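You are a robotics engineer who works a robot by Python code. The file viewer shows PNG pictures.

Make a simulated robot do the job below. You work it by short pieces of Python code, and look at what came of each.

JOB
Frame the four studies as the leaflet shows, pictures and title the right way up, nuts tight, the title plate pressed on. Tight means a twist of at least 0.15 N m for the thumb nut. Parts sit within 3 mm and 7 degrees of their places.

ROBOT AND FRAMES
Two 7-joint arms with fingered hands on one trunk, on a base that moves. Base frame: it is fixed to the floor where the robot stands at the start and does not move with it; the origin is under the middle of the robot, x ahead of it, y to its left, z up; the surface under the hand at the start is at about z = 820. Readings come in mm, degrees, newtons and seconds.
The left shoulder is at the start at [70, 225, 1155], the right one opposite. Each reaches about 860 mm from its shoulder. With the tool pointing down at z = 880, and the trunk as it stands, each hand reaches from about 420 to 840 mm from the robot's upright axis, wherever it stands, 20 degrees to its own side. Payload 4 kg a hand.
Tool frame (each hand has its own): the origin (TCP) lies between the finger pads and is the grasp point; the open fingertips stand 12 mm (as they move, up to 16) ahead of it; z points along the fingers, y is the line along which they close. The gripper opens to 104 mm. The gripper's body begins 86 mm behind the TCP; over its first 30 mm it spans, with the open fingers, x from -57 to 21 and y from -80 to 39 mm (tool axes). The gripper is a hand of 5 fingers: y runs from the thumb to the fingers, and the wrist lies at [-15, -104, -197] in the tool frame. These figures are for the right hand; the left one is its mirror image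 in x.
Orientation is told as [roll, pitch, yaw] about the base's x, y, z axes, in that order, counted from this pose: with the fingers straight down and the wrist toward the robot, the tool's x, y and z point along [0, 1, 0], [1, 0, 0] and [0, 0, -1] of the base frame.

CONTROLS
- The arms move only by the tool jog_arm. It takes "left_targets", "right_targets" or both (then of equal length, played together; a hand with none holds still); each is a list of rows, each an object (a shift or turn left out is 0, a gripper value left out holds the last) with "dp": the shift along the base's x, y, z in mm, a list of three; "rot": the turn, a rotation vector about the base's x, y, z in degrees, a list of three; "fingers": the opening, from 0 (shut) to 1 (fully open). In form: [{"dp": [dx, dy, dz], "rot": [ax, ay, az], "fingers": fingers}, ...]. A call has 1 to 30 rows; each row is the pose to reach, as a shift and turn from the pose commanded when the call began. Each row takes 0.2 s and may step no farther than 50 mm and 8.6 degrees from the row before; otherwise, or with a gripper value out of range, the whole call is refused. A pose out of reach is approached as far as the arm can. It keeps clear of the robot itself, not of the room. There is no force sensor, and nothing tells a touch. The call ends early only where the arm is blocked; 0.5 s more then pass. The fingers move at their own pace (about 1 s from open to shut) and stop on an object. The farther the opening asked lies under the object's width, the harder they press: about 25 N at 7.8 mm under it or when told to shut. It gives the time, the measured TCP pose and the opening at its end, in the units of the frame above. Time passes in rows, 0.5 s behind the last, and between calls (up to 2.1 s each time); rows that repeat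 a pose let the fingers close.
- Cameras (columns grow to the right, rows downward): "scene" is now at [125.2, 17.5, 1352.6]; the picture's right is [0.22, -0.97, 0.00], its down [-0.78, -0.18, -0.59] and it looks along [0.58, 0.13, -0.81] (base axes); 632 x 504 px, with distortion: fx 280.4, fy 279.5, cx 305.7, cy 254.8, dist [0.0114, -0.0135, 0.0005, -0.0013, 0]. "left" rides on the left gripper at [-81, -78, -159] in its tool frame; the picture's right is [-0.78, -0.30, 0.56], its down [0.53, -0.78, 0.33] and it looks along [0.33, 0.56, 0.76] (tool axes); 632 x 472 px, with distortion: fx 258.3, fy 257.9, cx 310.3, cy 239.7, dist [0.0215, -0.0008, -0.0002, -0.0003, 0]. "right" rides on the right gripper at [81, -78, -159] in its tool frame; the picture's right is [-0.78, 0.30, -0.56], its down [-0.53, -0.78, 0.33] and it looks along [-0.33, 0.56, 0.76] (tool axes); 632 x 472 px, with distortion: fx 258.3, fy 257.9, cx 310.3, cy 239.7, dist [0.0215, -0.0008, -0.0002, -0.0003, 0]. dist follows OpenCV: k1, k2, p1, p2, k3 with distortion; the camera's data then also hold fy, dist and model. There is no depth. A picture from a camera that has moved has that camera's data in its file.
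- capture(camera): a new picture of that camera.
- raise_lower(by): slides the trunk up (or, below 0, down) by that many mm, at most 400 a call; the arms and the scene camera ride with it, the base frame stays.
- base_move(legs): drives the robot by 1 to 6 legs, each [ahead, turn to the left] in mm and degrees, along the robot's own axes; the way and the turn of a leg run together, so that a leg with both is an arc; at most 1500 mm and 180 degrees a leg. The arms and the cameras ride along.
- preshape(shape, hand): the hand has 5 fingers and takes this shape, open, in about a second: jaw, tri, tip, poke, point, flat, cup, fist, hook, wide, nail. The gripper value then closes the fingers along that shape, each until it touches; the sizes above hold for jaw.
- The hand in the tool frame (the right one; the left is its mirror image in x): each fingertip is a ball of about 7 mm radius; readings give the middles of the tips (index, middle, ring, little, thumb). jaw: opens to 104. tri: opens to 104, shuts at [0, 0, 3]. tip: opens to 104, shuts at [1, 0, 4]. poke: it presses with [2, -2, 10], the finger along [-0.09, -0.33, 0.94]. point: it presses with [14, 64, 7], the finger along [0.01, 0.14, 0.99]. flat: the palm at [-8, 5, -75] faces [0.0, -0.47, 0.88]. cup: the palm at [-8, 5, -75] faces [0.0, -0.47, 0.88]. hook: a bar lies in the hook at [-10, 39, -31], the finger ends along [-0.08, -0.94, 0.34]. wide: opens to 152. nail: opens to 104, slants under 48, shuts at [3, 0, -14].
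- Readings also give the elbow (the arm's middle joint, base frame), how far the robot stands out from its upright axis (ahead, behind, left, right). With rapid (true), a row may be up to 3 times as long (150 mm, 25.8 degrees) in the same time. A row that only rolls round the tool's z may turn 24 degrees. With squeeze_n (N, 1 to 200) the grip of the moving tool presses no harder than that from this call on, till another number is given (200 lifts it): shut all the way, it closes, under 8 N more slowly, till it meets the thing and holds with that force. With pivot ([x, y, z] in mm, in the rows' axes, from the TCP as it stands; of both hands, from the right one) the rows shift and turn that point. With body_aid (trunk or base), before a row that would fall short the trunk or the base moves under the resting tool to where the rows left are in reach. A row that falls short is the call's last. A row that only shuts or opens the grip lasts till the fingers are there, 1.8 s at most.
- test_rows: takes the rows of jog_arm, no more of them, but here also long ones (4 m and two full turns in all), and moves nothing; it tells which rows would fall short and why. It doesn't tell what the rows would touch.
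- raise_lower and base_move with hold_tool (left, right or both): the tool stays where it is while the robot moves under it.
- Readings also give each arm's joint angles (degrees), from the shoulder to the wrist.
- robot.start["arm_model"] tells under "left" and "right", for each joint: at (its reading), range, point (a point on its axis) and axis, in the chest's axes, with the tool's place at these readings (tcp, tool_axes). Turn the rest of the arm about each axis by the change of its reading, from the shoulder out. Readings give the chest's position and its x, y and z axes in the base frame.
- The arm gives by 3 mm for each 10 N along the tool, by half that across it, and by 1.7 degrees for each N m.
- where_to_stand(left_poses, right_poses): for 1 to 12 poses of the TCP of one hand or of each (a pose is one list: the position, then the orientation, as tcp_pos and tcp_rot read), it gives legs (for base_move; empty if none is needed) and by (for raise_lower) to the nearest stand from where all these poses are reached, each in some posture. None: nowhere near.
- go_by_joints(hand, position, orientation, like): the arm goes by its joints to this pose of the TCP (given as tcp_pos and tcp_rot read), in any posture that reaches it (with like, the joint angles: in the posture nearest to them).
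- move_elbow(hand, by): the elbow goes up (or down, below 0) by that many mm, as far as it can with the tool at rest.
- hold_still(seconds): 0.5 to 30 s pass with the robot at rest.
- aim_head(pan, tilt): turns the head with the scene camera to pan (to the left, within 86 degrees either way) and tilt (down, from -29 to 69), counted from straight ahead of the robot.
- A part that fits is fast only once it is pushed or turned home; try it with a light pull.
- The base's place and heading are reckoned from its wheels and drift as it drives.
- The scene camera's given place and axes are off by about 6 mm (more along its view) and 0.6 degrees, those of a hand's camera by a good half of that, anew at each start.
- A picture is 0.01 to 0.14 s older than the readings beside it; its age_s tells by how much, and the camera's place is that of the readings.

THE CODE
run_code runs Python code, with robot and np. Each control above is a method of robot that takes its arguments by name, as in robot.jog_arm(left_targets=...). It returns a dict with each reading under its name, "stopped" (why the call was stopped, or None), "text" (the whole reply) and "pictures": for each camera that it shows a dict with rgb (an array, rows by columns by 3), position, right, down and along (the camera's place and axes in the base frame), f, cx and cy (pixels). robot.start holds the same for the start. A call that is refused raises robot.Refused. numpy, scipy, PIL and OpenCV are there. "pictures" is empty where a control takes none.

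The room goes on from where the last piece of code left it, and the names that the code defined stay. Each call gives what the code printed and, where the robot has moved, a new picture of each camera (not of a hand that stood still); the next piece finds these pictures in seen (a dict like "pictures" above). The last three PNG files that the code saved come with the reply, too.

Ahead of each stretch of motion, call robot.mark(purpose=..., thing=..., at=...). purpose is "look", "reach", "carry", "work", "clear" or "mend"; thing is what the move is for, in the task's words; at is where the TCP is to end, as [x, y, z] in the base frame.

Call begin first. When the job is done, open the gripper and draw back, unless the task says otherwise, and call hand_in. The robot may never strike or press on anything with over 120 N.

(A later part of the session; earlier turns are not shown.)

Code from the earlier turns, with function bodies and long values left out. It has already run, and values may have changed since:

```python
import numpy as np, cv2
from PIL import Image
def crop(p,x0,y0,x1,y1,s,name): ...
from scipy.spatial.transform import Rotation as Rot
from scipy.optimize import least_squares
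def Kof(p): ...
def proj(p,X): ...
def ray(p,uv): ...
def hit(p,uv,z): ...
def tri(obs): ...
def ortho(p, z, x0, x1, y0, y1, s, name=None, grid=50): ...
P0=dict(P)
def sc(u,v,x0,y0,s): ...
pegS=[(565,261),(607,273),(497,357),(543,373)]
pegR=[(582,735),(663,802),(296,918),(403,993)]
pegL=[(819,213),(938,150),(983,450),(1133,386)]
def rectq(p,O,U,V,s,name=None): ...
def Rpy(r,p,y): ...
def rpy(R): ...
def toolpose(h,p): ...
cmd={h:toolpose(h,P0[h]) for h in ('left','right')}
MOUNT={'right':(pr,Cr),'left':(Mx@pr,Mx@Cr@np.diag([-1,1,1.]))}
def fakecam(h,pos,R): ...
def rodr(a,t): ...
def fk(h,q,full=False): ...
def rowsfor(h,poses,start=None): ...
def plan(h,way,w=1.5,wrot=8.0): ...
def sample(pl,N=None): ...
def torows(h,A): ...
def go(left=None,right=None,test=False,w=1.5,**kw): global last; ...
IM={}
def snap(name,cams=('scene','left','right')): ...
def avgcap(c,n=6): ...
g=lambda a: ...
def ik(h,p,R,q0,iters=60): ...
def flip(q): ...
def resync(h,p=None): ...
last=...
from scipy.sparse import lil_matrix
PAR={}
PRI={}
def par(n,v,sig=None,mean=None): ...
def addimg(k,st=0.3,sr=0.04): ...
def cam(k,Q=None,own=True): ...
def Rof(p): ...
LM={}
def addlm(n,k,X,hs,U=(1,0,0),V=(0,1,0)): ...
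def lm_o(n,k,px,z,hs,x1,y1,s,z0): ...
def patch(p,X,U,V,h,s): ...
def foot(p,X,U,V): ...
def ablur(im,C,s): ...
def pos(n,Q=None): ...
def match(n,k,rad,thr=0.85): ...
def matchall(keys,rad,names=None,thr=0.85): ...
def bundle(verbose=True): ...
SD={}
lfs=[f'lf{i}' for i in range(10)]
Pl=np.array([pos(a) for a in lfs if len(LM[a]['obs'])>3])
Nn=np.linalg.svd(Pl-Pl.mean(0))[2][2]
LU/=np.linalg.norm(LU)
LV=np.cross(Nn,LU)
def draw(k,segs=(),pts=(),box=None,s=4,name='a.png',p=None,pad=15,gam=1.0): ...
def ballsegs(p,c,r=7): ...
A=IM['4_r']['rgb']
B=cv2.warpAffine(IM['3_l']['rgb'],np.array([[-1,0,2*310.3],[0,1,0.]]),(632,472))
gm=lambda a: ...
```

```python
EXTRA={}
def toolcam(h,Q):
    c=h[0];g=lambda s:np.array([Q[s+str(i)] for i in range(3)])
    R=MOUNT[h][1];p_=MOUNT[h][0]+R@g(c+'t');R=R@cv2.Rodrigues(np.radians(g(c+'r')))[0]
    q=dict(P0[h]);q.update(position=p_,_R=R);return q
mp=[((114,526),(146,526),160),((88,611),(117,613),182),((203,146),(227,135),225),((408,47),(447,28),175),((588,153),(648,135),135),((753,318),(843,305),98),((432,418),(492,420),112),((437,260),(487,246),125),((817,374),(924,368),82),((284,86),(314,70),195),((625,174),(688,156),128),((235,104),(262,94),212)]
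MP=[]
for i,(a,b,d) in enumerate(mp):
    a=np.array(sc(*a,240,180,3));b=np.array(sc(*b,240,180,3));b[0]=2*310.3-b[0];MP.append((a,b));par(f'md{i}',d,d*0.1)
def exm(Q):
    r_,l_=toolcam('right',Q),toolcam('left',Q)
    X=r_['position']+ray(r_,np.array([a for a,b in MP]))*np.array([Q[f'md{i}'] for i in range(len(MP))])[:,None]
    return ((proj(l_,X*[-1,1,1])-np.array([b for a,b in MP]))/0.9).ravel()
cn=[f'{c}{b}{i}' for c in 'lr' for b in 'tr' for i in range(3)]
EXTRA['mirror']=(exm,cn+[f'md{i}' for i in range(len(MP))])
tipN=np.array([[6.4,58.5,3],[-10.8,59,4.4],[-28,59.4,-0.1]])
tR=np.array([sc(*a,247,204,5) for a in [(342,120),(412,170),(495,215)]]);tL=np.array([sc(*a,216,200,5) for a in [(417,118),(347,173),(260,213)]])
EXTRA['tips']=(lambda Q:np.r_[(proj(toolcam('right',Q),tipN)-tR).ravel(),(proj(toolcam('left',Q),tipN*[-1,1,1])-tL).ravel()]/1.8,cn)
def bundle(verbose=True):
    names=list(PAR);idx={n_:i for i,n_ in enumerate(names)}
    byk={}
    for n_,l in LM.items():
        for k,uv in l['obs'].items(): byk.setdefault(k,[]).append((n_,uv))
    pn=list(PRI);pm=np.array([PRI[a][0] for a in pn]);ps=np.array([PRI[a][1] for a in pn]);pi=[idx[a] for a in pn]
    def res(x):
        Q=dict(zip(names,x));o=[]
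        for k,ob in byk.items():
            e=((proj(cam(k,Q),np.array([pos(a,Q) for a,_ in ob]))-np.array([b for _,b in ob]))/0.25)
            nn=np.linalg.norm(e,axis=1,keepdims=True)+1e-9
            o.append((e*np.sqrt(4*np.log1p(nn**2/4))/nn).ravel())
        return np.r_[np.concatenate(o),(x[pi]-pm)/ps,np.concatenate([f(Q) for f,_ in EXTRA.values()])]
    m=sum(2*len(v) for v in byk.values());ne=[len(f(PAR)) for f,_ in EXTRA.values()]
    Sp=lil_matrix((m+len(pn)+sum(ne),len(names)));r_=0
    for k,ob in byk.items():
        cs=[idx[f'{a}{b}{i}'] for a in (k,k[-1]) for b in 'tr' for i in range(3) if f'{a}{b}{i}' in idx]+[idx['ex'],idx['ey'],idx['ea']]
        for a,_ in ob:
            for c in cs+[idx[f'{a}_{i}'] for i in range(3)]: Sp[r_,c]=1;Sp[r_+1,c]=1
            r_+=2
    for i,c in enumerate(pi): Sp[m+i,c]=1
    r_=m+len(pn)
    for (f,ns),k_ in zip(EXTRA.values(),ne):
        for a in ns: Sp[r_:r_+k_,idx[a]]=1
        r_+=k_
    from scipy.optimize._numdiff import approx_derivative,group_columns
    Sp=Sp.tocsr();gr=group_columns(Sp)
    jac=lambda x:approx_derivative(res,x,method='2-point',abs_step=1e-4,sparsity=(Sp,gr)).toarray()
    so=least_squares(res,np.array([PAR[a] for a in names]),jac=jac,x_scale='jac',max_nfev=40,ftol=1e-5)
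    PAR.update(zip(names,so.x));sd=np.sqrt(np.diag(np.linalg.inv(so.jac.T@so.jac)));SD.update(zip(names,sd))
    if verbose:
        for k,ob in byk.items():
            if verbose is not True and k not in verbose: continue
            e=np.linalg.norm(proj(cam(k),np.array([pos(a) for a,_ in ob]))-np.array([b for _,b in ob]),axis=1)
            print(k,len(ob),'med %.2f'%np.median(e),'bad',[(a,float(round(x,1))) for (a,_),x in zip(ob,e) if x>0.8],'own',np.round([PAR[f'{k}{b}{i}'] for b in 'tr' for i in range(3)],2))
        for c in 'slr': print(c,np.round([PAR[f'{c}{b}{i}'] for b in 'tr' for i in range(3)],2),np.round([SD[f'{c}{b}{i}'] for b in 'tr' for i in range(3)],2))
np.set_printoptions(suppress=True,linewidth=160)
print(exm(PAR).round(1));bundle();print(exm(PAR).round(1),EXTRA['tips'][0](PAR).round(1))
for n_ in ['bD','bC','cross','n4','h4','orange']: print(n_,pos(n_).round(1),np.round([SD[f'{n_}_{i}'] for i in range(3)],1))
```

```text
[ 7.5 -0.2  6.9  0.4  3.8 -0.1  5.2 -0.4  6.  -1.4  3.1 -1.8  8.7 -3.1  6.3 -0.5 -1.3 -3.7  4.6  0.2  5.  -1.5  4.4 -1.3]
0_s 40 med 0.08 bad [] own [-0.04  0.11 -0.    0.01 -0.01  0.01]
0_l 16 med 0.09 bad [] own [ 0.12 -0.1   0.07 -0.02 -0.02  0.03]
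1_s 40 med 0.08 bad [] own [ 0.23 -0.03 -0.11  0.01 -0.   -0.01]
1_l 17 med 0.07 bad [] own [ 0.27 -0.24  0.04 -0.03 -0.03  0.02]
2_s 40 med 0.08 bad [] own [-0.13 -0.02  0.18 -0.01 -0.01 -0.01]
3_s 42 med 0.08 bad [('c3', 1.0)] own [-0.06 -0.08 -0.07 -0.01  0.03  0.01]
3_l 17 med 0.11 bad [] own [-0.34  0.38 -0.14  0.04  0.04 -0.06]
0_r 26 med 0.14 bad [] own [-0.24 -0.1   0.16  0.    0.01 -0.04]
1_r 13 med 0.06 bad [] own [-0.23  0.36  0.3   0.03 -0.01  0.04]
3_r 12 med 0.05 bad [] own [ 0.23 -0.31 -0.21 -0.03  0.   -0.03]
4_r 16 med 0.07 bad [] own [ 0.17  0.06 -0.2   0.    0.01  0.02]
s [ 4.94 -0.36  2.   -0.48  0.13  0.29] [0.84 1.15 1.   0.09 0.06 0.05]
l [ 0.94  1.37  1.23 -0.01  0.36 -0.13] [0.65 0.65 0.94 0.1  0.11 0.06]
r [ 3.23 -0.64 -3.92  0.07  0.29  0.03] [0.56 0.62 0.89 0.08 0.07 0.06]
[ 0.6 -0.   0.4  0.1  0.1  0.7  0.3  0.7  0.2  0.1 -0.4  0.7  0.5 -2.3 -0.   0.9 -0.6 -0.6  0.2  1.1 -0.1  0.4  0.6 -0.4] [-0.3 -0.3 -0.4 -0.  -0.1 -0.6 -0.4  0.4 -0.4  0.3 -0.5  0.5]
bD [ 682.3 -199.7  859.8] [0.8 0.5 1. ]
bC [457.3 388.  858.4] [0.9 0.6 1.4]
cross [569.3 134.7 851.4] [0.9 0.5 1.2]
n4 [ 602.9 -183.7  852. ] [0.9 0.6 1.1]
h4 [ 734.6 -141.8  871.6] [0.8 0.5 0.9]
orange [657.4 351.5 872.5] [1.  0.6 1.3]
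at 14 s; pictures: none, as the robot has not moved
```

```python
from scipy.ndimage import map_coordinates,gaussian_filter1d
def Rz(a): return rodr([0,0,1],np.radians(a))
def rect(a0,a1,b0,b1,z):
    c=[np.array(v,float) for v in [(a0,b0,z),(a1,b0,z),(a1,b1,z),(a0,b1,z)]];return [(c[i],c[(i+1)%4]) for i in range(4)]
def circ(a,b,z,r,n=12,ph=0):
    t=np.radians(ph)+np.linspace(0,2*np.pi,n+1);c=np.c_[a+r*np.cos(t),b+r*np.sin(t),np.full(n+1,z)];return list(zip(c[:-1],c[1:]))
def poseR(q): return Rz(q['yaw'])@Rot.from_euler('xy',[q.get('rx',0),q.get('ry',0)],degrees=True).as_matrix()
def place(segs,q):
    R=poseR(q);t=np.array([q['x'],q['y'],q['z']]);return [(R@a+t,R@b+t) for a,b in segs]
HM={}
def handmask(c):
    if c not in HM:
        m=np.zeros((472,632),np.uint8)
        poly=np.array([(305,218),(335,204),(375,192),(420,205),(520,295),(632,298),(632,472),(440,472),(436,410),(385,335),(318,362),(305,378),(270,390),(254,372),(270,340),(300,325),(320,285),(365,262),(335,255),(305,238)])
        if c=='l': poly=np.c_[2*310.3-poly[:,0]-9-np.clip((poly[:,0]-300)*0.1,0,30),poly[:,1]-3]
        cv2.fillPoly(m,[poly.round().astype(np.int32)],1);HM[c]=cv2.dilate(m,np.ones((5,5),np.uint8))
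    return HM[c]
def edgepts(p,segs,rad,mask=None,thr=4,step=2.0,trim=1.5):
    im=p.get('_f')
    if im is None: im=p['rgb'].astype(np.float32)
    out=[];H,W=im.shape[:2]
    for si,(a,b) in enumerate(segs):
        u=proj(p,np.array([a,b]))
        if u.min()<-5000: continue
        Lp=np.linalg.norm(u[1]-u[0]);tr=min(0.5,trim/max(Lp,1e-3));nn=int(np.clip(Lp*(1-2*tr)/step,1,40))
        ts=tr+(1-2*tr)*(np.arange(nn)+.5)/nn;X=a+ts[:,None]*(b-a);uv=proj(p,X);d=proj(p,X+(b-a)*0.01)-uv;d/=np.linalg.norm(d,axis=1)[:,None]+1e-12;nr=np.c_[-d[:,1],d[:,0]]
        ok=(uv[:,0]>3)&(uv[:,0]<W-4)&(uv[:,1]>3)&(uv[:,1]<H-4)
        if mask is not None: ok[ok]=mask[uv[ok,1].astype(int),uv[ok,0].astype(int)]==0
        if not ok.any(): continue
        ts,uv,d,nr=ts[ok],uv[ok],d[ok],nr[ok]
        o=np.arange(-rad-1.5,rad+1.51,0.125)
        pr=0
        for sh in (-1,0,1):
            Pq=(uv[:,None]+o[None,:,None]*nr[:,None]+sh*0.7*d[:,None]).astype(np.float32)
            pr=pr+cv2.remap(im,Pq[...,0],Pq[...,1],cv2.INTER_CUBIC)/3
        g=np.linalg.norm(gaussian_filter1d(pr,3.5,axis=1,order=1),axis=2)*8
        g=g[:,12:-12];oo=o[12:-12];gw=g*np.exp(-0.5*(oo/(rad*1.0))**2)
        for i in range(len(ts)):
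            pk=np.where((g[i,1:-1]>=g[i,:-2])&(g[i,1:-1]>g[i,2:])&(g[i,1:-1]>thr))[0]+1
            if len(pk)==0: continue
            j=pk[gw[i,pk].argmax()];den=g[i,j-1]+g[i,j+1]-2*g[i,j];off=oo[j]+0.125*0.5*(g[i,j-1]-g[i,j+1])/den
            out.append((si,ts[i],*(uv[i]+off*nr[i]),*nr[i],min(1,g[i,j]/15)))
    return np.array(out).reshape(-1,7)
def fit(model,q,keys,free,rads=(3,2,1.2),prior=None,masks=None,verbose=True,cams=None):
    q=dict(q);cs=cams or {k:cam(k) for k in keys}
    for rad in rads:
        E={k:edgepts(cs[k],place(model(q,k),q),rad,(masks or {}).get(k,handmask(k[-1]) if k[-1] in 'lr' else None)) for k in keys}
        def res(x,raw=False):
            qq=dict(q);qq.update(zip(free,x));o=[]
            for k,e in E.items():
                if not len(e): o.append(np.zeros(0));continue
                sg=np.array(place(model(qq,k),qq));i=e[:,0].astype(int);X=sg[i,0]+e[:,1:2]*(sg[i,1]-sg[i,0])
                o.append(((proj(cs[k],X)-e[:,2:4])*e[:,4:6]).sum(1)*(1 if raw else e[:,6]))
            if raw: return o
            o=np.concatenate(o);o=np.sign(o)*np.sqrt(np.log1p((o/0.4)**2))
            return np.r_[o,[(qq[a]-m)/s for a,(m,s) in (prior or {}).items()]]
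        so=least_squares(res,[q[a] for a in free],diff_step=None,x_scale=1.0);q.update(zip(free,map(float,so.x)))
    if verbose:
        sd=np.sqrt(np.diag(np.linalg.pinv(so.jac.T@so.jac)))
        print({a:(round(q[a],2),float(round(s,2))) for a,s in zip(free,sd)},{k:(len(e),float(np.round(np.median(np.abs(e)),2)) if len(e) else None) for k,e in zip(E,res(so.x,True))})
    return q
def m_stripe(q,k): return rect(-q['sw']/2,q['sw']/2,-q['sl']/2,q['sl']/2,0)
def m_block(q,k):
    return m_stripe(q,k)+rect(-q['w']/2,q['w']/2,-q['w']/2,q['w']/2,-q['c'])
OB={}
for n_,yaw,ks in (('bD',-18.5,['1_r','3_r','4_r','3_s','0_s']),('bC',-9,['0_l','3_l','3_s','0_s']),('bB',75,['0_l','3_l','3_s','0_s']),('bA',57,['0_l','3_l','3_s'])):
    X=pos(n_);q=dict(x=X[0],y=X[1],z=X[2],yaw=yaw,sw=5.5,sl=55,w=74,c=3)
    q=fit(m_stripe,q,[k for k in ks if k[-1]!='s']+['3_s'],['x','y','z','yaw','sw','sl'],rads=(2,1.2))
    q=fit(m_block,q,[k for k in ks if k[-1]!='s'],['w','c'],rads=(3,2,1.2));OB[n_]=q
def boxsegs(a0,a1,b0,b1,z0,z1):
    t=rect(a0,a1,b0,b1,z1);b=rect(a0,a1,b0,b1,z0);return t+b+[(x[0],y[0]) for x,y in zip(t,b)]
q=OB['bD'];draw('1_r',place(m_block(q,0)+rect(-q['w']/2,q['w']/2,-q['w']/2,q['w']/2,-20),q),name='a.png')
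draw('4_r',place(m_block(q,0)+rect(-q['w']/2,q['w']/2,-q['w']/2,q['w']/2,-20),q),name='b.png')
q=OB['bC'];draw('3_l',place(m_block(q,0),q),name='c.png');
```

```text
{'x': (681.73, 0.25), 'y': (-199.49, 0.13), 'z': (859.94, 0.49), 'yaw': (-19.13, 0.1), 'sw': (5.9, 0.06), 'sl': (56.01, 0.26)} {'1_r': (67, 0.04), '3_r': (67, 0.04), '4_r': (44, 0.05), '3_s': (21, 0.08)}
{'w': (75.49, 0.04), 'c': (4.7, 0.05)} {'1_r': (224, 0.1), '3_r': (224, 0.09), '4_r': (146, 0.14)}
{'x': (457.19, 0.06), 'y': (387.92, 0.21), 'z': (858.9, 0.29), 'yaw': (-9.94, 0.17), 'sw': (6.07, 0.09), 'sl': (56.18, 0.42)} {'0_l': (40, 0.06), '3_l': (57, 0.09), '3_s': (18, 0.08)}
{'w': (75.82, 0.08), 'c': (5.17, 0.27)} {'0_l': (132, 0.13), '3_l': (200, 0.1)}
{'x': (475.1, 0.24), 'y': (495.48, 0.25), 'z': (859.52, 0.57), 'yaw': (72.89, 0.25), 'sw': (6.03, 0.13), 'sl': (56.06, 0.49)} {'0_l': (35, 0.12), '3_l': (52, 0.07), '3_s': (24, 0.04)}
{'w': (75.45, 0.09), 'c': (4.8, 0.15)} {'0_l': (109, 0.14), '3_l': (160, 0.1)}
{'x': (571.57, 0.32), 'y': (432.56, 0.23), 'z': (859.33, 0.57), 'yaw': (56.01, 0.3), 'sw': (5.81, 0.16), 'sl': (55.75, 0.59)} {'0_l': (30, 0.08), '3_l': (39, 0.08), '3_s': (20, 0.06)}
{'w': (70.14, 0.11), 'c': (-0.49, 0.17)} {'0_l': (100, 0.09), '3_l': (129, 0.13)}
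a.png box [4, 197, 191, 341] scale 5
b.png box [197, 218, 310, 333] scale 9
c.png box [414, 333, 557, 453] scale 7
at 14 s; pictures: a.png, b.png, c.png
```

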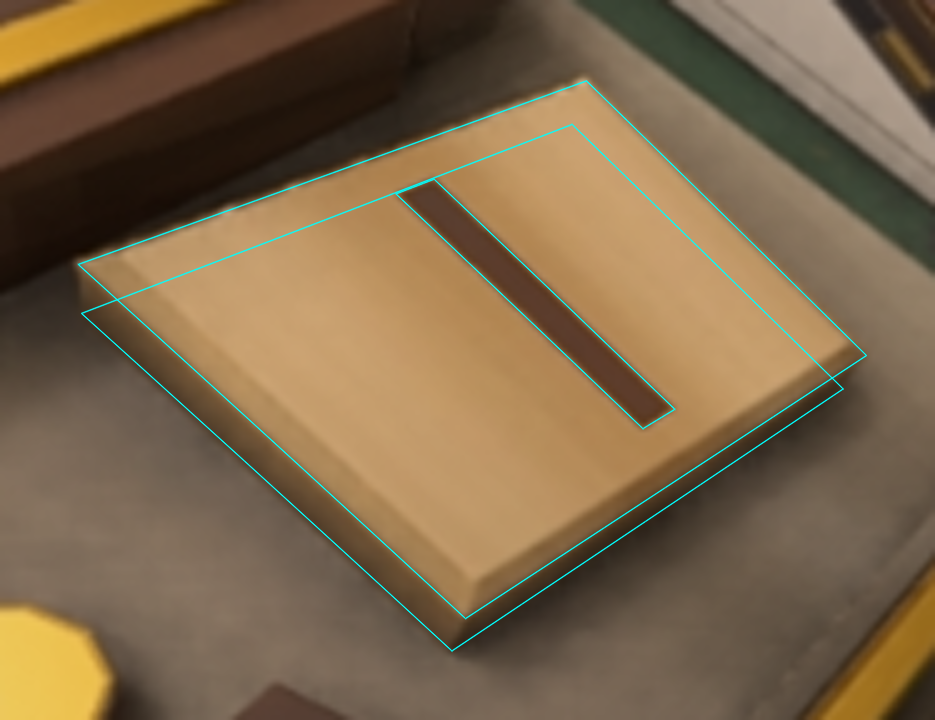

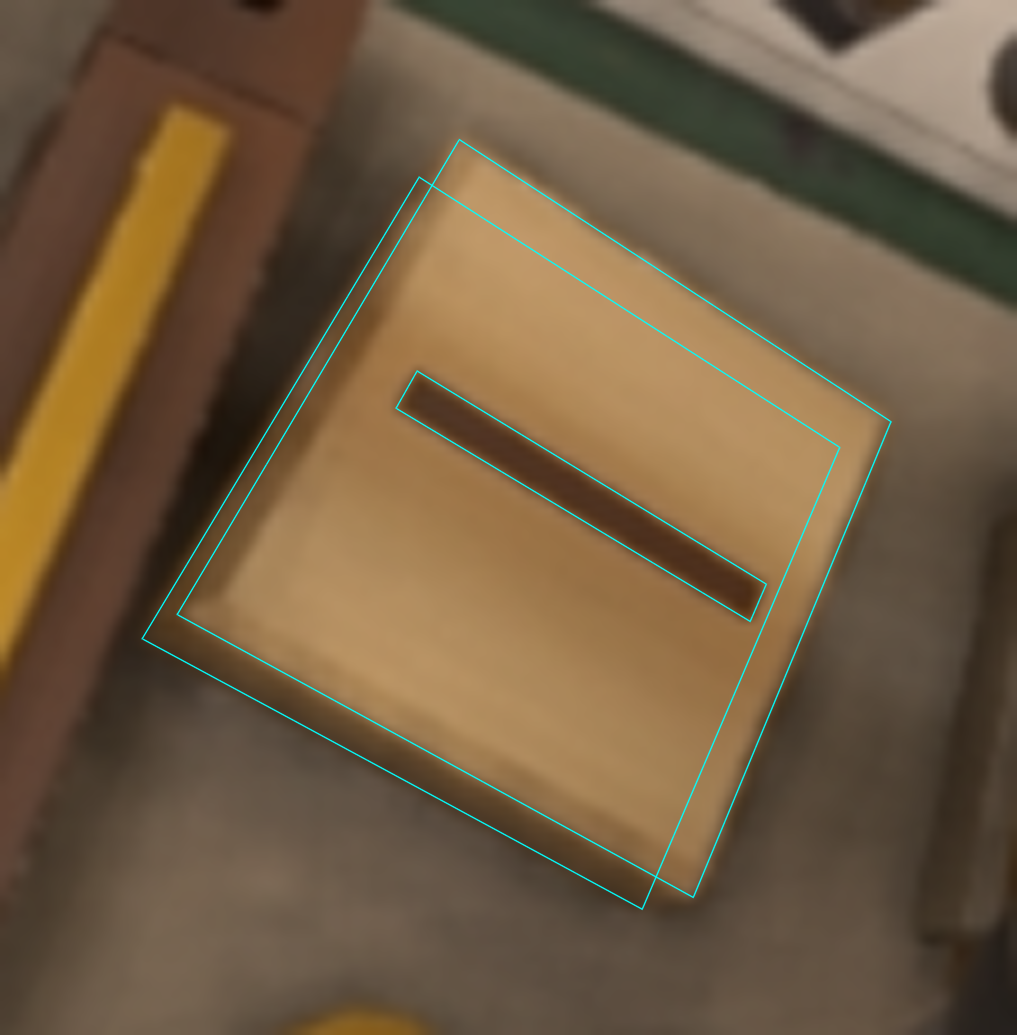

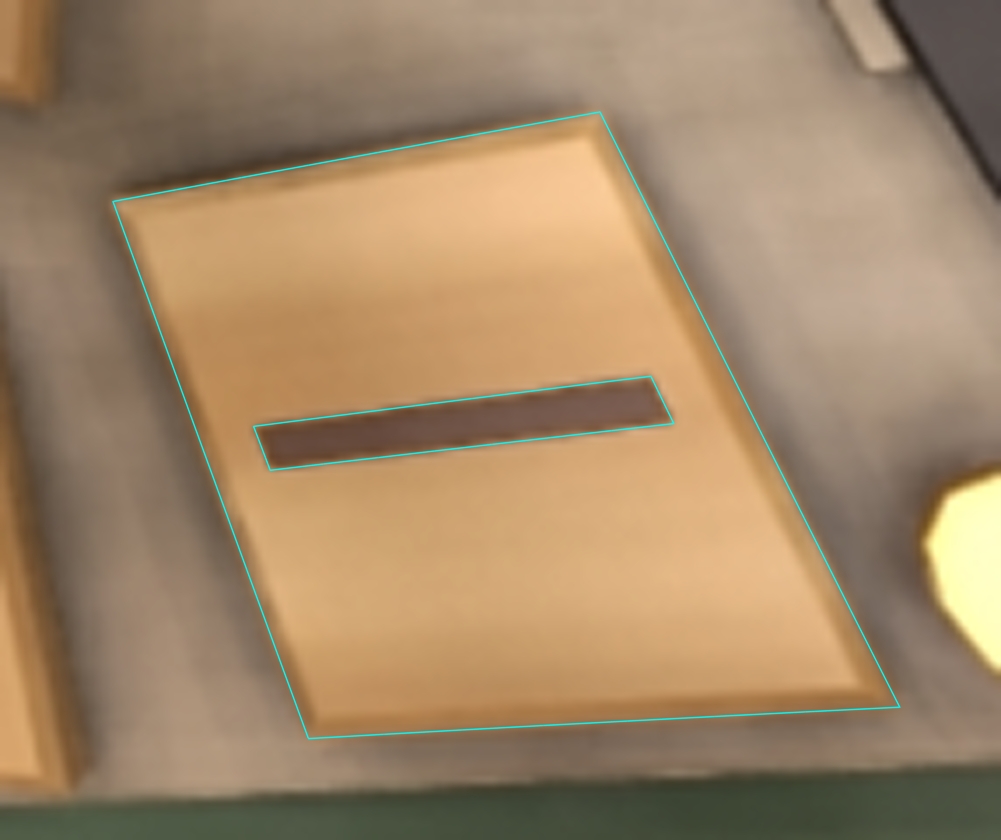

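```python
def m_bo(q,k): return rect(-q['A2'],q['A1'],-q['B'],q['B'],0)
bq=dict(x=569.3,y=134.7,z=846,yaw=-9.8,A1=147,A2=183,B=147)
def toB(X,q=None):
    q=q or bq;return (np.asarray(X)-[q['x'],q['y'],q['z']])@Rz(q['yaw'])
def frB(v,q=None):
    q=q or bq;return np.asarray(v,float)@Rz(q['yaw']).T+[q['x'],q['y'],q['z']]
for c in ['c1','c2','c3','c4','rb1','rb2','rb3','rb4','cross']: print(c,toB(pos(c)).round(1))
draw('3_l',place(m_bo(bq,0),bq),box=[430,100,632,430],s=4,name='a.png',gam=0.7)
draw('0_r',place(m_bo(bq,0),bq),box=[0,120,290,420],s=4,name='b.png',gam=0.7)
draw('4_r',place(m_bo(bq,0),bq),box=[0,170,140,380],s=6,name='c.png',gam=0.7);
```

```text
c1 [152.5 148.6  -3.1]
c2 [-182.7  150.    -0.2]
c3 [ 150.8 -148.9   -5.4]
c4 [-184.5 -149.8   -7.5]
rb1 [ 0.4 99.7  5.9]
rb2 [101.5   0.7   5.3]
rb3 [   0.4 -100.5    4.7]
rb4 [-99.6  -0.1   5.4]
cross [-0.  -0.   5.4]
a.png box [430, 100, 632, 430] scale 4
b.png box [0, 120, 290, 420] scale 4
c.png box [0, 170, 140, 380] scale 6
at 14 s; pictures: a.png, b.png, c.png
```

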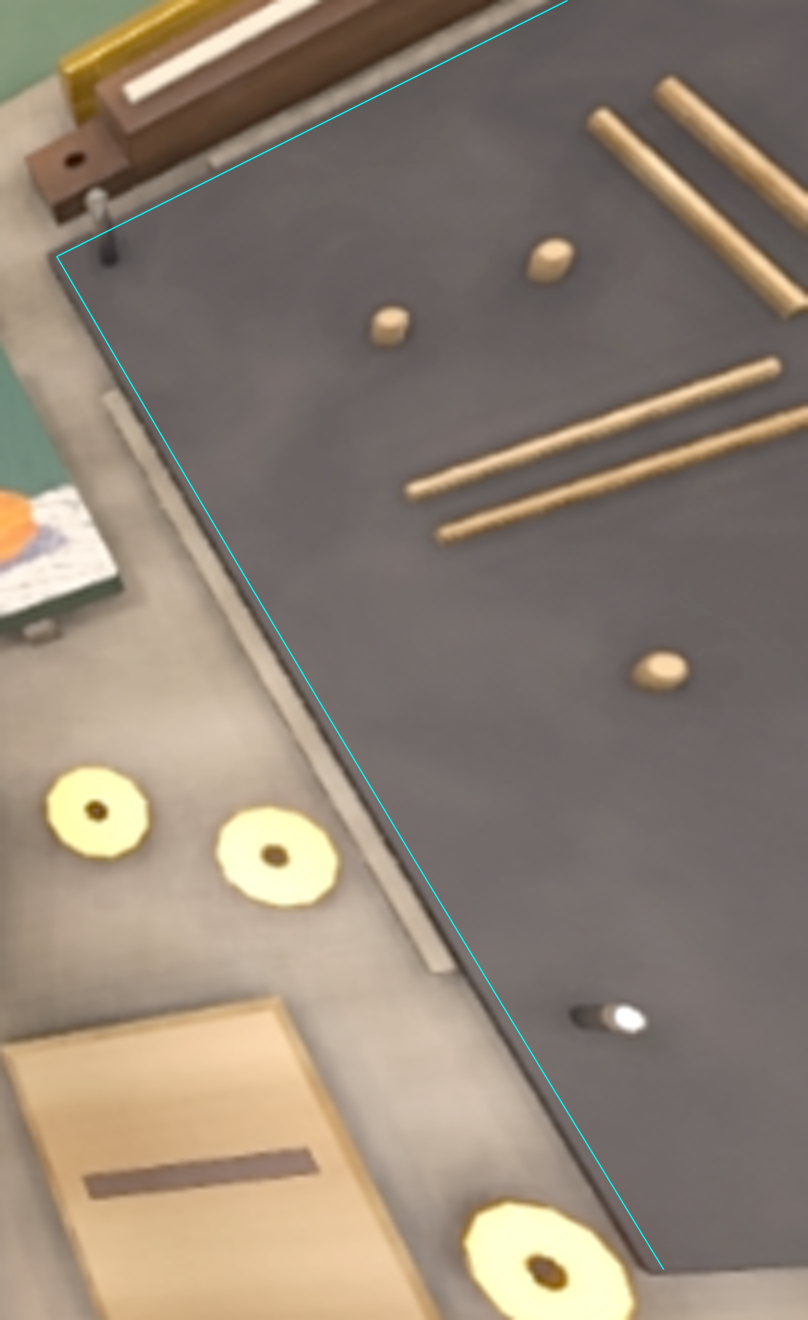

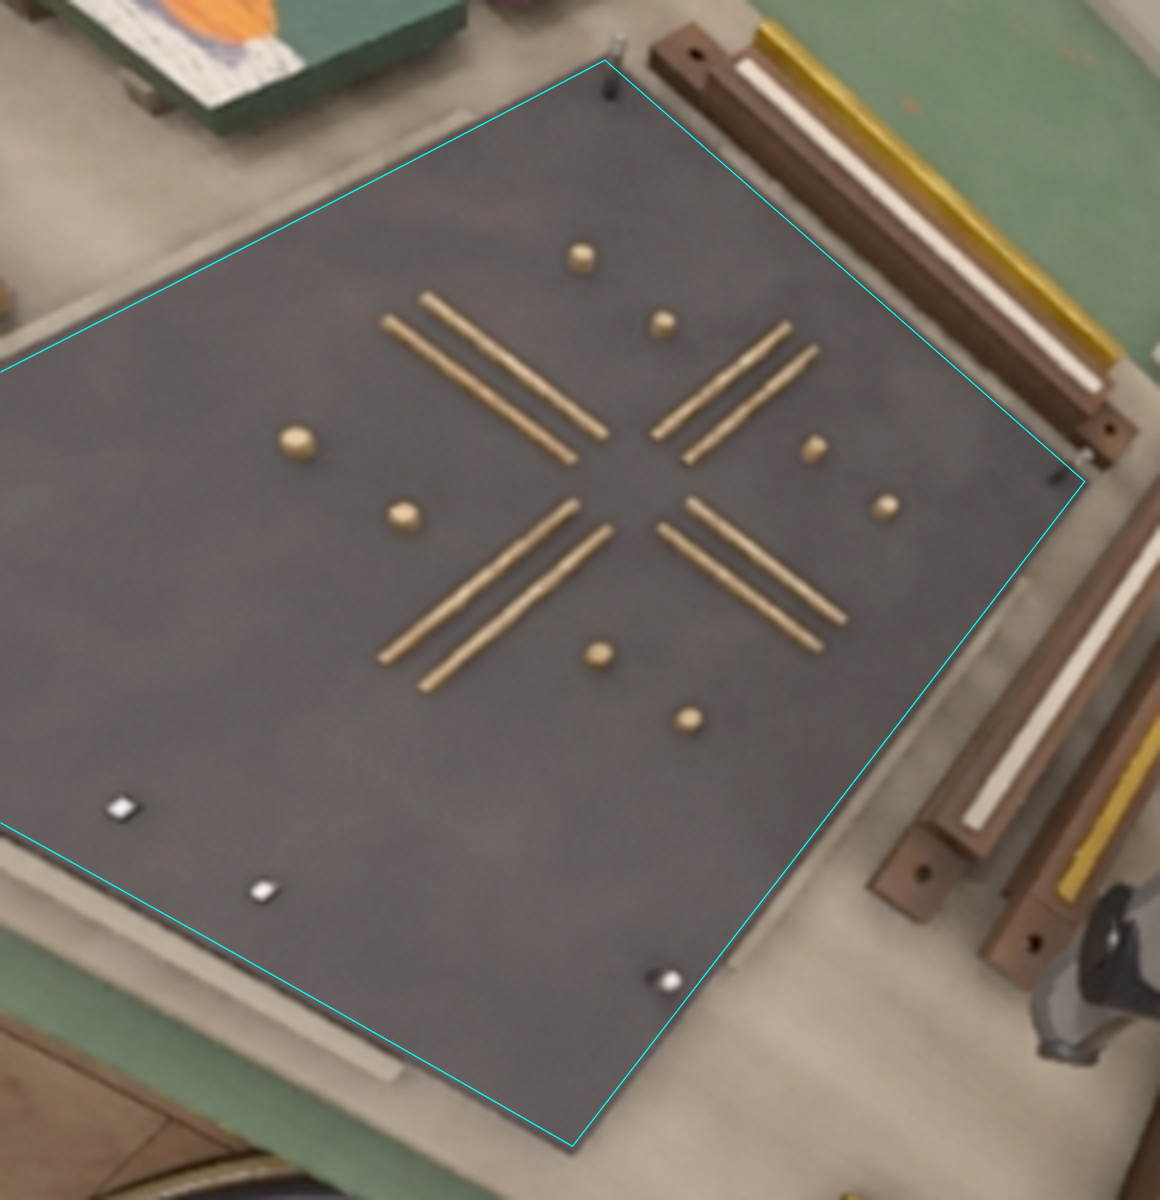

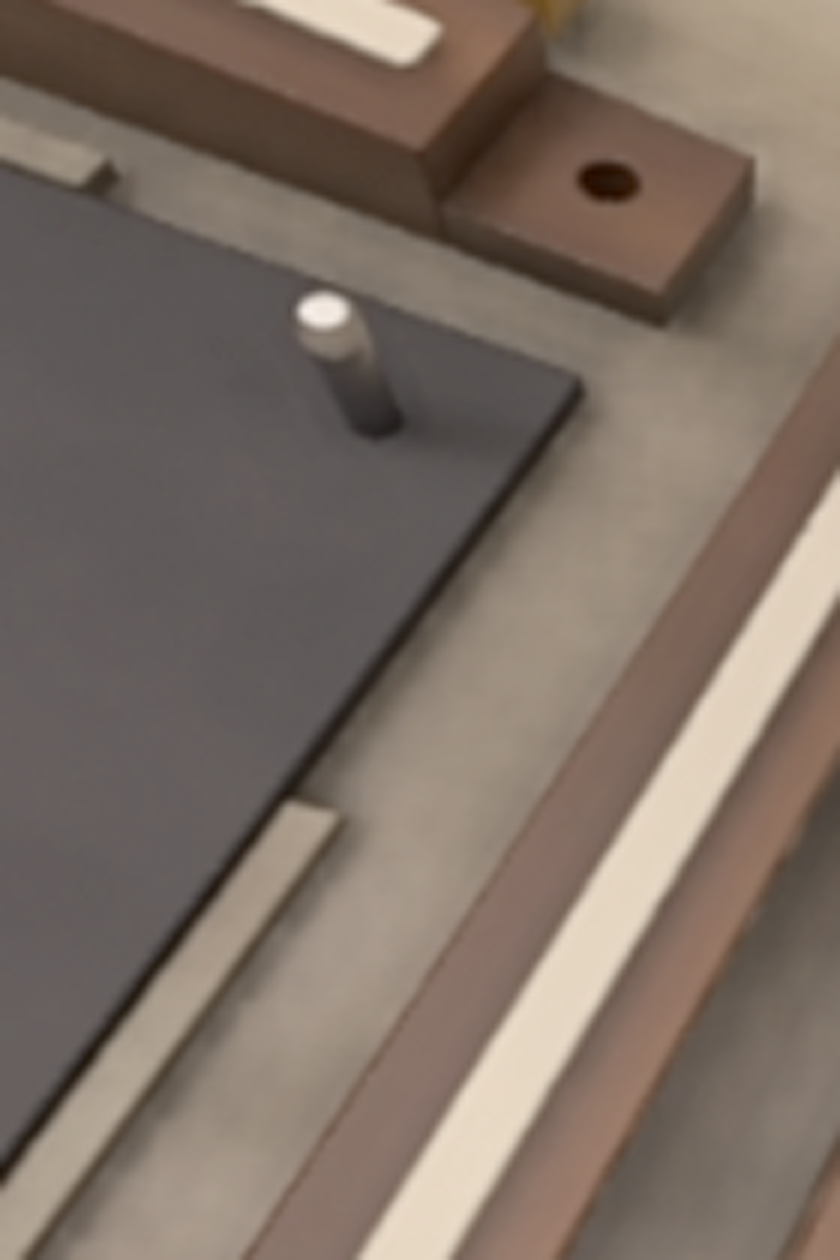

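```python
CAMP={}
def campos(q,k):
    if k not in CAMP: CAMP[k]=cam(k)['position']
    return (CAMP[k]-[q['x'],q['y'],q['z']])@poseR(q)
def cyl(a,b,r,z0,z1,cp,ch=0.0,bottom=True):
    ph=np.degrees(np.arctan2(cp[1]-b,cp[0]-a));f=lambda t,z,rr:np.array([a+rr*np.cos(np.radians(ph+t)),b+rr*np.sin(np.radians(ph+t)),z])
    s=[(f(90,z0,r),f(90,z1-ch,r)),(f(-90,z0,r),f(-90,z1-ch,r))]
    s+=[(f(t-8,z1,r-ch*0.5),f(t+8,z1,r-ch*0.5)) for t in (135,165,195,225)]
    if bottom: s+=[(f(t-8,z0,r),f(t+8,z0,r)) for t in (-45,-15,15,45)]
    return s
def m_ribs(q,k):
    cp=campos(q,k);s=[]
    for ax in (0,1):
        for sg in (1,-1):
            for sd in (1,-1):
                c=np.array([sd*q['ro'],q['rz']]);d=np.array([cp[1-ax],cp[2]])-c;d/=np.linalg.norm(d);nn=np.array([d[1],-d[0]])
                for e in (1,-1):
                    o=c+e*nn*q['rr'];a=np.zeros(3);b=np.zeros(3);a[ax]=sg*25;b[ax]=sg*95;a[1-ax]=b[1-ax]=o[0];a[2]=b[2]=o[1];s.append((a,b))
    return s
def m_dow(q,k):
    cp=campos(q,k);s=[]
    for sa in (1,-1):
        for sb in (1,-1):
            for e in (1,-1): s+=cyl(sa*q['da'],sb*q['db']+e*q['ds'],q['dr'],0,q['dh'],cp,1.5)
    return s
def m_stud(q,k):
    cp=campos(q,k);s=[]
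    for sa in (1,-1):
        for sb in (1,-1): s+=cyl(sa*q['sa'],sb*q['sb'],q['sr'],0,q['sh'],cp,1.0)
    return s
bq.update(A1=149,A2=184,B=149,z=848,ro=7.7,rz=3,rr=2.3,da=58.5,db=58.5,ds=20,dr=4,dh=10,sa=135,sb=135,sr=3,sh=42)
ks=['0_l','3_l','0_r','3_s','0_s','4_r']
bq=fit(m_ribs,bq,ks[:5],['x','y','yaw','ro','rz','rr'],rads=(1.5,1,1))
bq=fit(m_bo,bq,ks,['z','A1','A2','B'],rads=(2,1.2,1))
bq=fit(m_ribs,bq,ks[:5],['x','y','yaw','ro','rz','rr'],rads=(1.5,1,1))
X,e=tri([(cam('4_r'),sc(323,311,0,170,6)),(cam('0_r'),sc(1083,457,0,120,4)),(cam('0_s'),sc(835,246,90,110,3))]);print('stud TR',toB(X).round(1),e)
X,e=tri([(cam('3_l'),sc(628,1018,430,100,4)),(cam('0_l'),sc(908,672,260,70,4))]);print('stud BL',toB(X).round(1),e)
X,e=tri([(cam('0_r'),sc(670,980,0,120,4)),(cam('0_s'),sc(727,501,90,110,3))]);print('stud BR',toB(X).round(1),e)
for a,b in (((121,807),(497,492)),((262,889),(554,514))):
    X,e=tri([(cam('0_r'),sc(*a,0,120,4)),(cam('0_s'),sc(*b,90,110,3))]);print('pin',toB(X).round(1),e)
for a,b,c in zip(pegS,pegR,pegL):
    X,e=tri([(cam('0_s'),sc(*a,90,110,3)),(cam('0_r'),sc(*b,0,0,4)),(cam('0_l'),sc(*c,260,70,4))]);print('dowel',toB(X).round(1),e)
bq=fit(m_dow,bq,ks[:5],['da','db','ds','dr','dh'],rads=(2,1.5,1))
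draw('3_l',place(m_dow(bq,'3_l')+m_ribs(bq,'3_l'),bq),box=[510,110,632,290],s=7,name='a.png',gam=0.7)
draw('0_r',place(m_dow(bq,'0_r')+m_ribs(bq,'0_r'),bq),box=[60,170,240,315],s=6,name='b.png',gam=0.7);
```

```text
{'x': (569.99, 0.04), 'y': (134.71, 0.04), 'yaw': (-9.95, 0.02), 'ro': (7.71, 0.02), 'rz': (3.03, 0.07), 'rr': (1.72, 0.02)} {'0_l': (352, 0.2), '3_l': (229, 0.19), '0_r': (341, 0.08), '3_s': (180, 0.31), '0_s': (176, 0.27)}
{'z': (843.84, 0.14), 'A1': (151.13, 0.14), 'A2': (186.66, 0.07), 'B': (150.91, 0.05)} {'0_l': (75, 0.1), '3_l': (69, 0.12), '0_r': (132, 0.16), '3_s': (160, 0.09), '0_s': (157, 0.1), '4_r': (0, None)}
{'x': (571.41, 0.04), 'y': (135.3, 0.04), 'yaw': (-9.85, 0.02), 'ro': (7.74, 0.02), 'rz': (4.54, 0.08), 'rr': (1.57, 0.02)} {'0_l': (357, 0.27), '3_l': (252, 0.18), '0_r': (339, 0.26), '3_s': (180, 0.36), '0_s': (169, 0.36)}
stud TR [ 131.2 -133.8   40.7] [1.48, 0.45, 0.08]
stud BL [-134.4  132.    43.7] [0.2, 0.14]
stud BR [-135.1 -134.2   42.6] [0.19, 0.12]
pin [-168.8   21.1    8.1] [0.07, 0.03]
pin [-168.7  -22.7    6.3] [0.34, 0.16]
dowel [58.5 78.5 12.2] [0.31, 0.17, 0.6]
dowel [58.  38.9 12.4] [0.14, 0.06, 0.32]
dowel [-61.5  79.1  12.7] [0.07, 0.18, 0.07]
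dowel [-61.4  39.2  12. ] [0.22, 0.35, 0.35]
{'da': (60.14, 0.08), 'db': (59.87, 0.09), 'ds': (20.08, 0.09), 'dr': (2.37, 0.08), 'dh': (14.17, 0.2)} {'0_l': (58, 0.46), '3_l': (23, 0.42), '0_r': (63, 0.25), '3_s': (56, 0.19), '0_s': (66, 0.21)}
a.png box [510, 110, 632, 290] scale 7
b.png box [60, 170, 240, 315] scale 6
at 14 s; pictures: a.png, b.png
```

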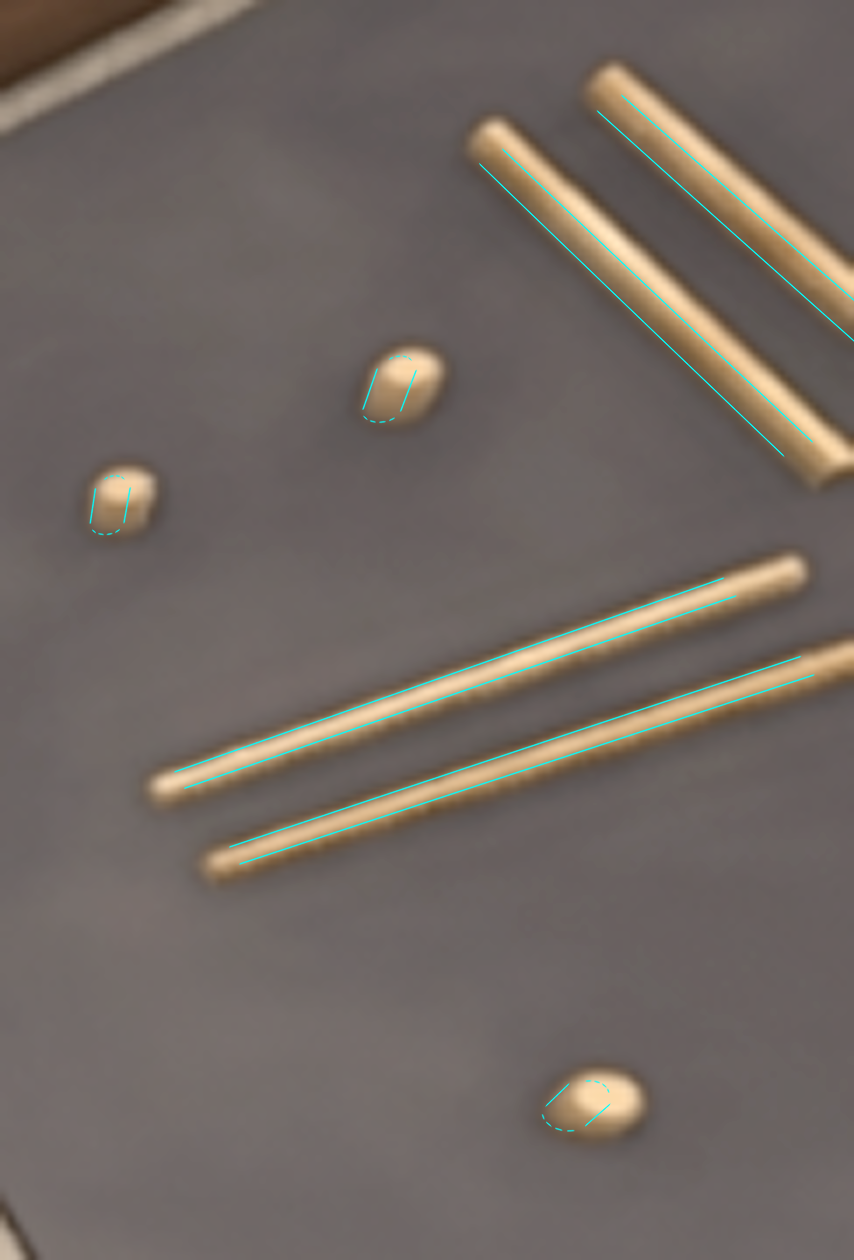

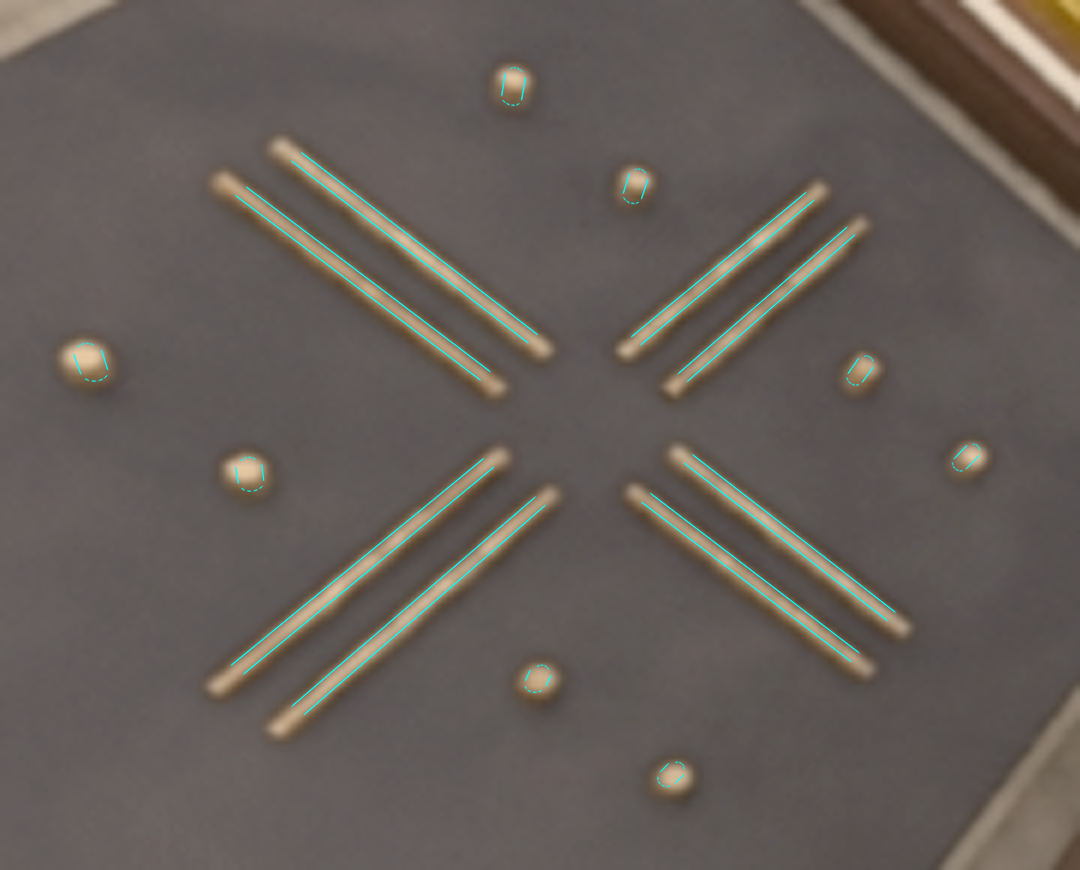

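```python
def chroma(k):
    p=cam(k);f=p['rgb'].astype(np.float32);c=(f[...,0]-f[...,2])/(f[...,0]+f[...,2]+20)*300
    p['_f']=np.dstack([c,c*0,c*0]);return p
def logim(k):
    p=cam(k);p['_f']=(np.log(p['rgb'].astype(np.float32)+10)*80);return p
bq.update(x=569.6,y=134.6,z=846,yaw=-9.9,da=60,db=60,ds=20,dr=4,dh=10,rz=3,rr=2.6,sa=133,sb=133,sh=40,A1=150,A2=184,B=150)
ks=['0_l','3_l','0_r','3_s','0_s']
cs={k:chroma(k) for k in ks}
q1=fit(m_dow,bq,ks,['x','y','z','yaw','da','db','ds','dr','dh'],rads=(2,1.5,1.5),cams=cs)
q2=fit(m_ribs,bq,ks,['x','y','yaw','ro','rz','rr'],rads=(2,1.5,1),cams=cs)
q3=fit(m_bo,bq,ks,['y','z','yaw','A1','A2','B'],rads=(1.5,1,1))
q4=fit(m_stud,bq,ks+['4_r'],['x','y','z','yaw','sr','sh'],rads=(1.5,1,1),cams={k:logim(k) for k in ks+['4_r']},masks={'4_r':None})
draw('3_l',place(m_dow(q1,'3_l'),q1)+place(m_ribs(q2,'3_l'),q2),box=[510,110,632,290],s=7,name='a.png',gam=0.7)
draw('4_r',place(m_stud(bq,'4_r')+m_bo(bq,0),bq),box=[20,190,120,280],s=8,name='b.png',gam=0.7);
```

```text
{'x': (569.73, 0.12), 'y': (134.51, 0.1), 'z': (847.78, 0.3), 'yaw': (-9.85, 0.05), 'da': (59.72, 0.09), 'db': (60.09, 0.09), 'ds': (19.97, 0.08), 'dr': (4.98, 0.09), 'dh': (2.55, 0.43)} {'0_l': (59, 0.33), '3_l': (28, 0.3), '0_r': (70, 0.43), '3_s': (70, 0.41), '0_s': (76, 0.35)}
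{'x': (570.13, 0.04), 'y': (134.66, 0.04), 'yaw': (-9.98, 0.02), 'ro': (7.71, 0.02), 'rz': (3.47, 0.08), 'rr': (3.88, 0.02)} {'0_l': (394, 0.16), '3_l': (247, 0.34), '0_r': (340, 0.19), '3_s': (162, 0.67), '0_s': (139, 0.58)}
{'y': (134.51, 0.05), 'z': (843.9, 0.15), 'yaw': (-9.87, 0.02), 'A1': (151.43, 0.15), 'A2': (184.57, 0.09), 'B': (151.05, 0.05)} {'0_l': (74, 0.12), '3_l': (69, 0.11), '0_r': (132, 0.16), '3_s': (157, 0.1), '0_s': (159, 0.13)}
{'x': (569.46, 0.08), 'y': (134.69, 0.06), 'z': (847.58, 0.26), 'yaw': (-9.96, 0.02), 'sr': (2.81, 0.05), 'sh': (41.08, 0.38)} {'0_l': (34, 0.18), '3_l': (30, 0.17), '0_r': (39, 0.17), '3_s': (45, 0.17), '0_s': (58, 0.18), '4_r': (23, 0.19)}
a.png box [510, 110, 632, 290] scale 7
b.png box [20, 190, 120, 280] scale 8
at 14 s; pictures: a.png, b.png
```

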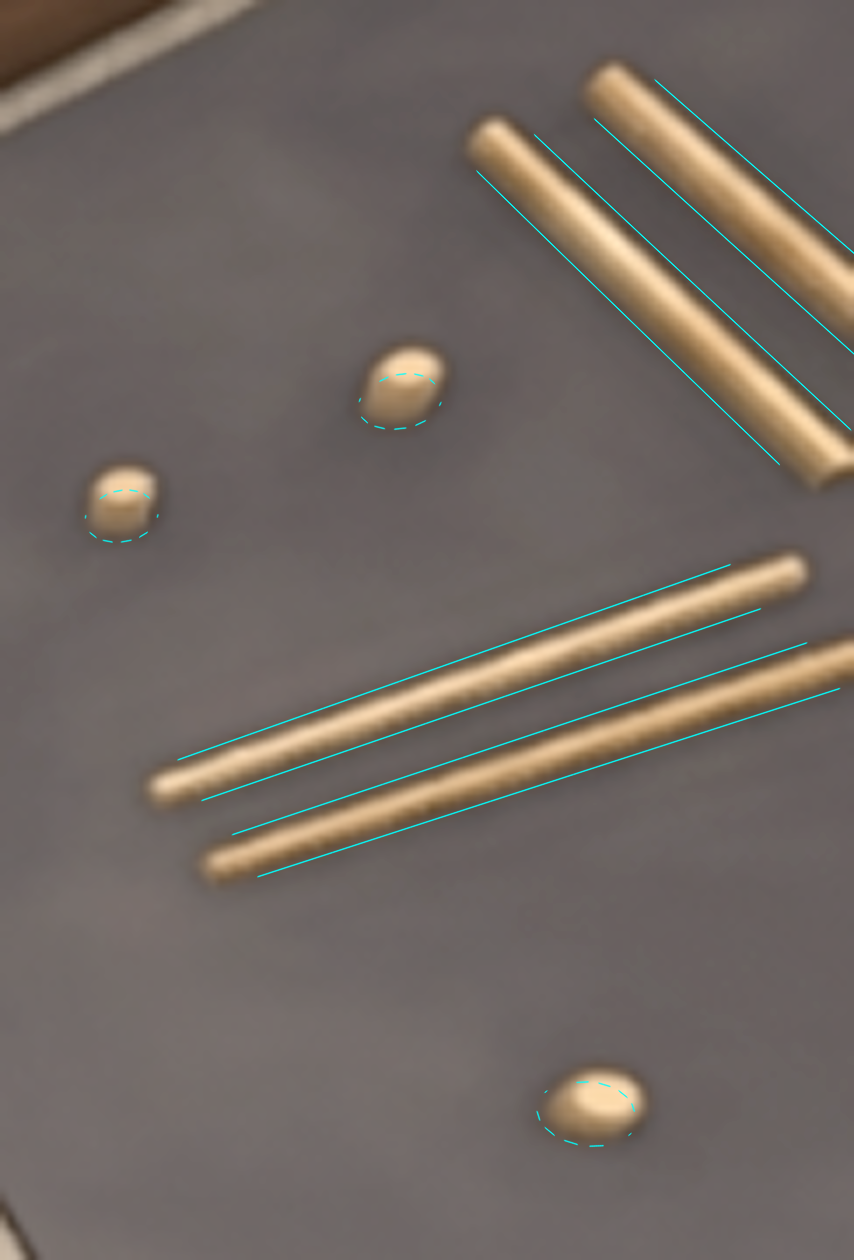

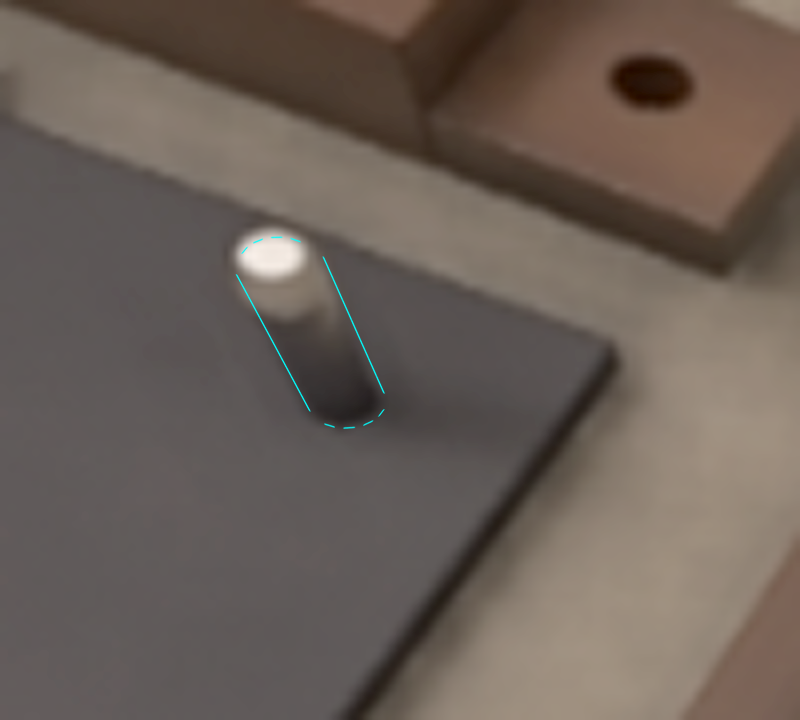

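```python
bq.update(x=569.6,y=134.6,z=847.7,yaw=-9.92,dh=8.5,sh=40.5)
ERR={h:(np.zeros(3),np.eye(3)) for h in ('left','right')}
NI=[5]
def look(h,free=True,n=3,scene=False):
    k=f'{NI[0]}_{h[0]}';NI[0]+=1;IM[k]=avgcap(h,n);addimg(k)
    t,R=toolpose(h,IM[k]);d=cmd[h][0]-t;dR=cmd[h][1]@R.T
    if free: ERR[h]=(d,dR)
    print(k,'tool',t.round(2),rpy(R).round(2),'cmd-meas',d.round(2),Rot.from_matrix(dR).as_rotvec(degrees=True).round(2),'tips',last[h+'_fingertips'],'w',last[h+'_grip_width'])
    if scene:
        k2=k[:-1]+'s';IM[k2]=avgcap('scene',n);addimg(k2)
    return k
def W(h,p,R,f=None,v=45):
    if np.isscalar(R): R=Rpy(0,0,R)
    return (np.array(p,float)+ERR[h][0],ERR[h][1]@R,f,v)
def xy(q,a,b): return (Rz(q['yaw'])@[a,b,0])[:2]+[q['x'],q['y']]
q=OB['bD'];g=xy(q,0,4)
robot.mark(purpose='reach',thing='backing block (right)',at=[*map(float,g),856])
look('right')
go(right=[W('right',[*g,885],q['yaw'],0.85,35)])
k=look('right')
draw(k,place(m_block(q,0),q),name='a.png');
```

```text
5_r tool [ 638.53 -185.26  975.95] [  0.13   0.2  -18.19] cmd-meas [ 1.47  0.26 -0.95] [-0.18 -0.15  0.19] tips [[6.9, 58.0, 2.7], [-10.5, 58.8, 4.6], [-28.4, 58.7, -0.2], [-42.9, 56.6, -18.8], [-0.4, -59.0, 1.9]] w 103.7
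right cmd [ 684.5 -195.5  884.1] [ -0.1  -0.2 -18.9] read [686.1, -194.4, 884.6] [0.2, -0.1, -19.0] grip 88.2 q [55.2, 40.8, -83.9, 99.3, 23.1, -73.7, 88.7] t 15.3
6_r tool [ 684.18 -195.64  885.86] [  0.11  -0.01 -19.08] cmd-meas [ 0.32  0.18 -1.81] [-0.28 -0.1   0.13] tips [[6.5, 51.4, 3.8], [-11.1, 51.3, 3.6], [-26.8, 51.6, 0.2], [-43.6, 48.8, -14.9], [0.3, -51.7, 2.8]] w 88.2
a.png box [209, 225, 345, 376] scale 7
at 15 s; pictures: scene, right, a.png
```

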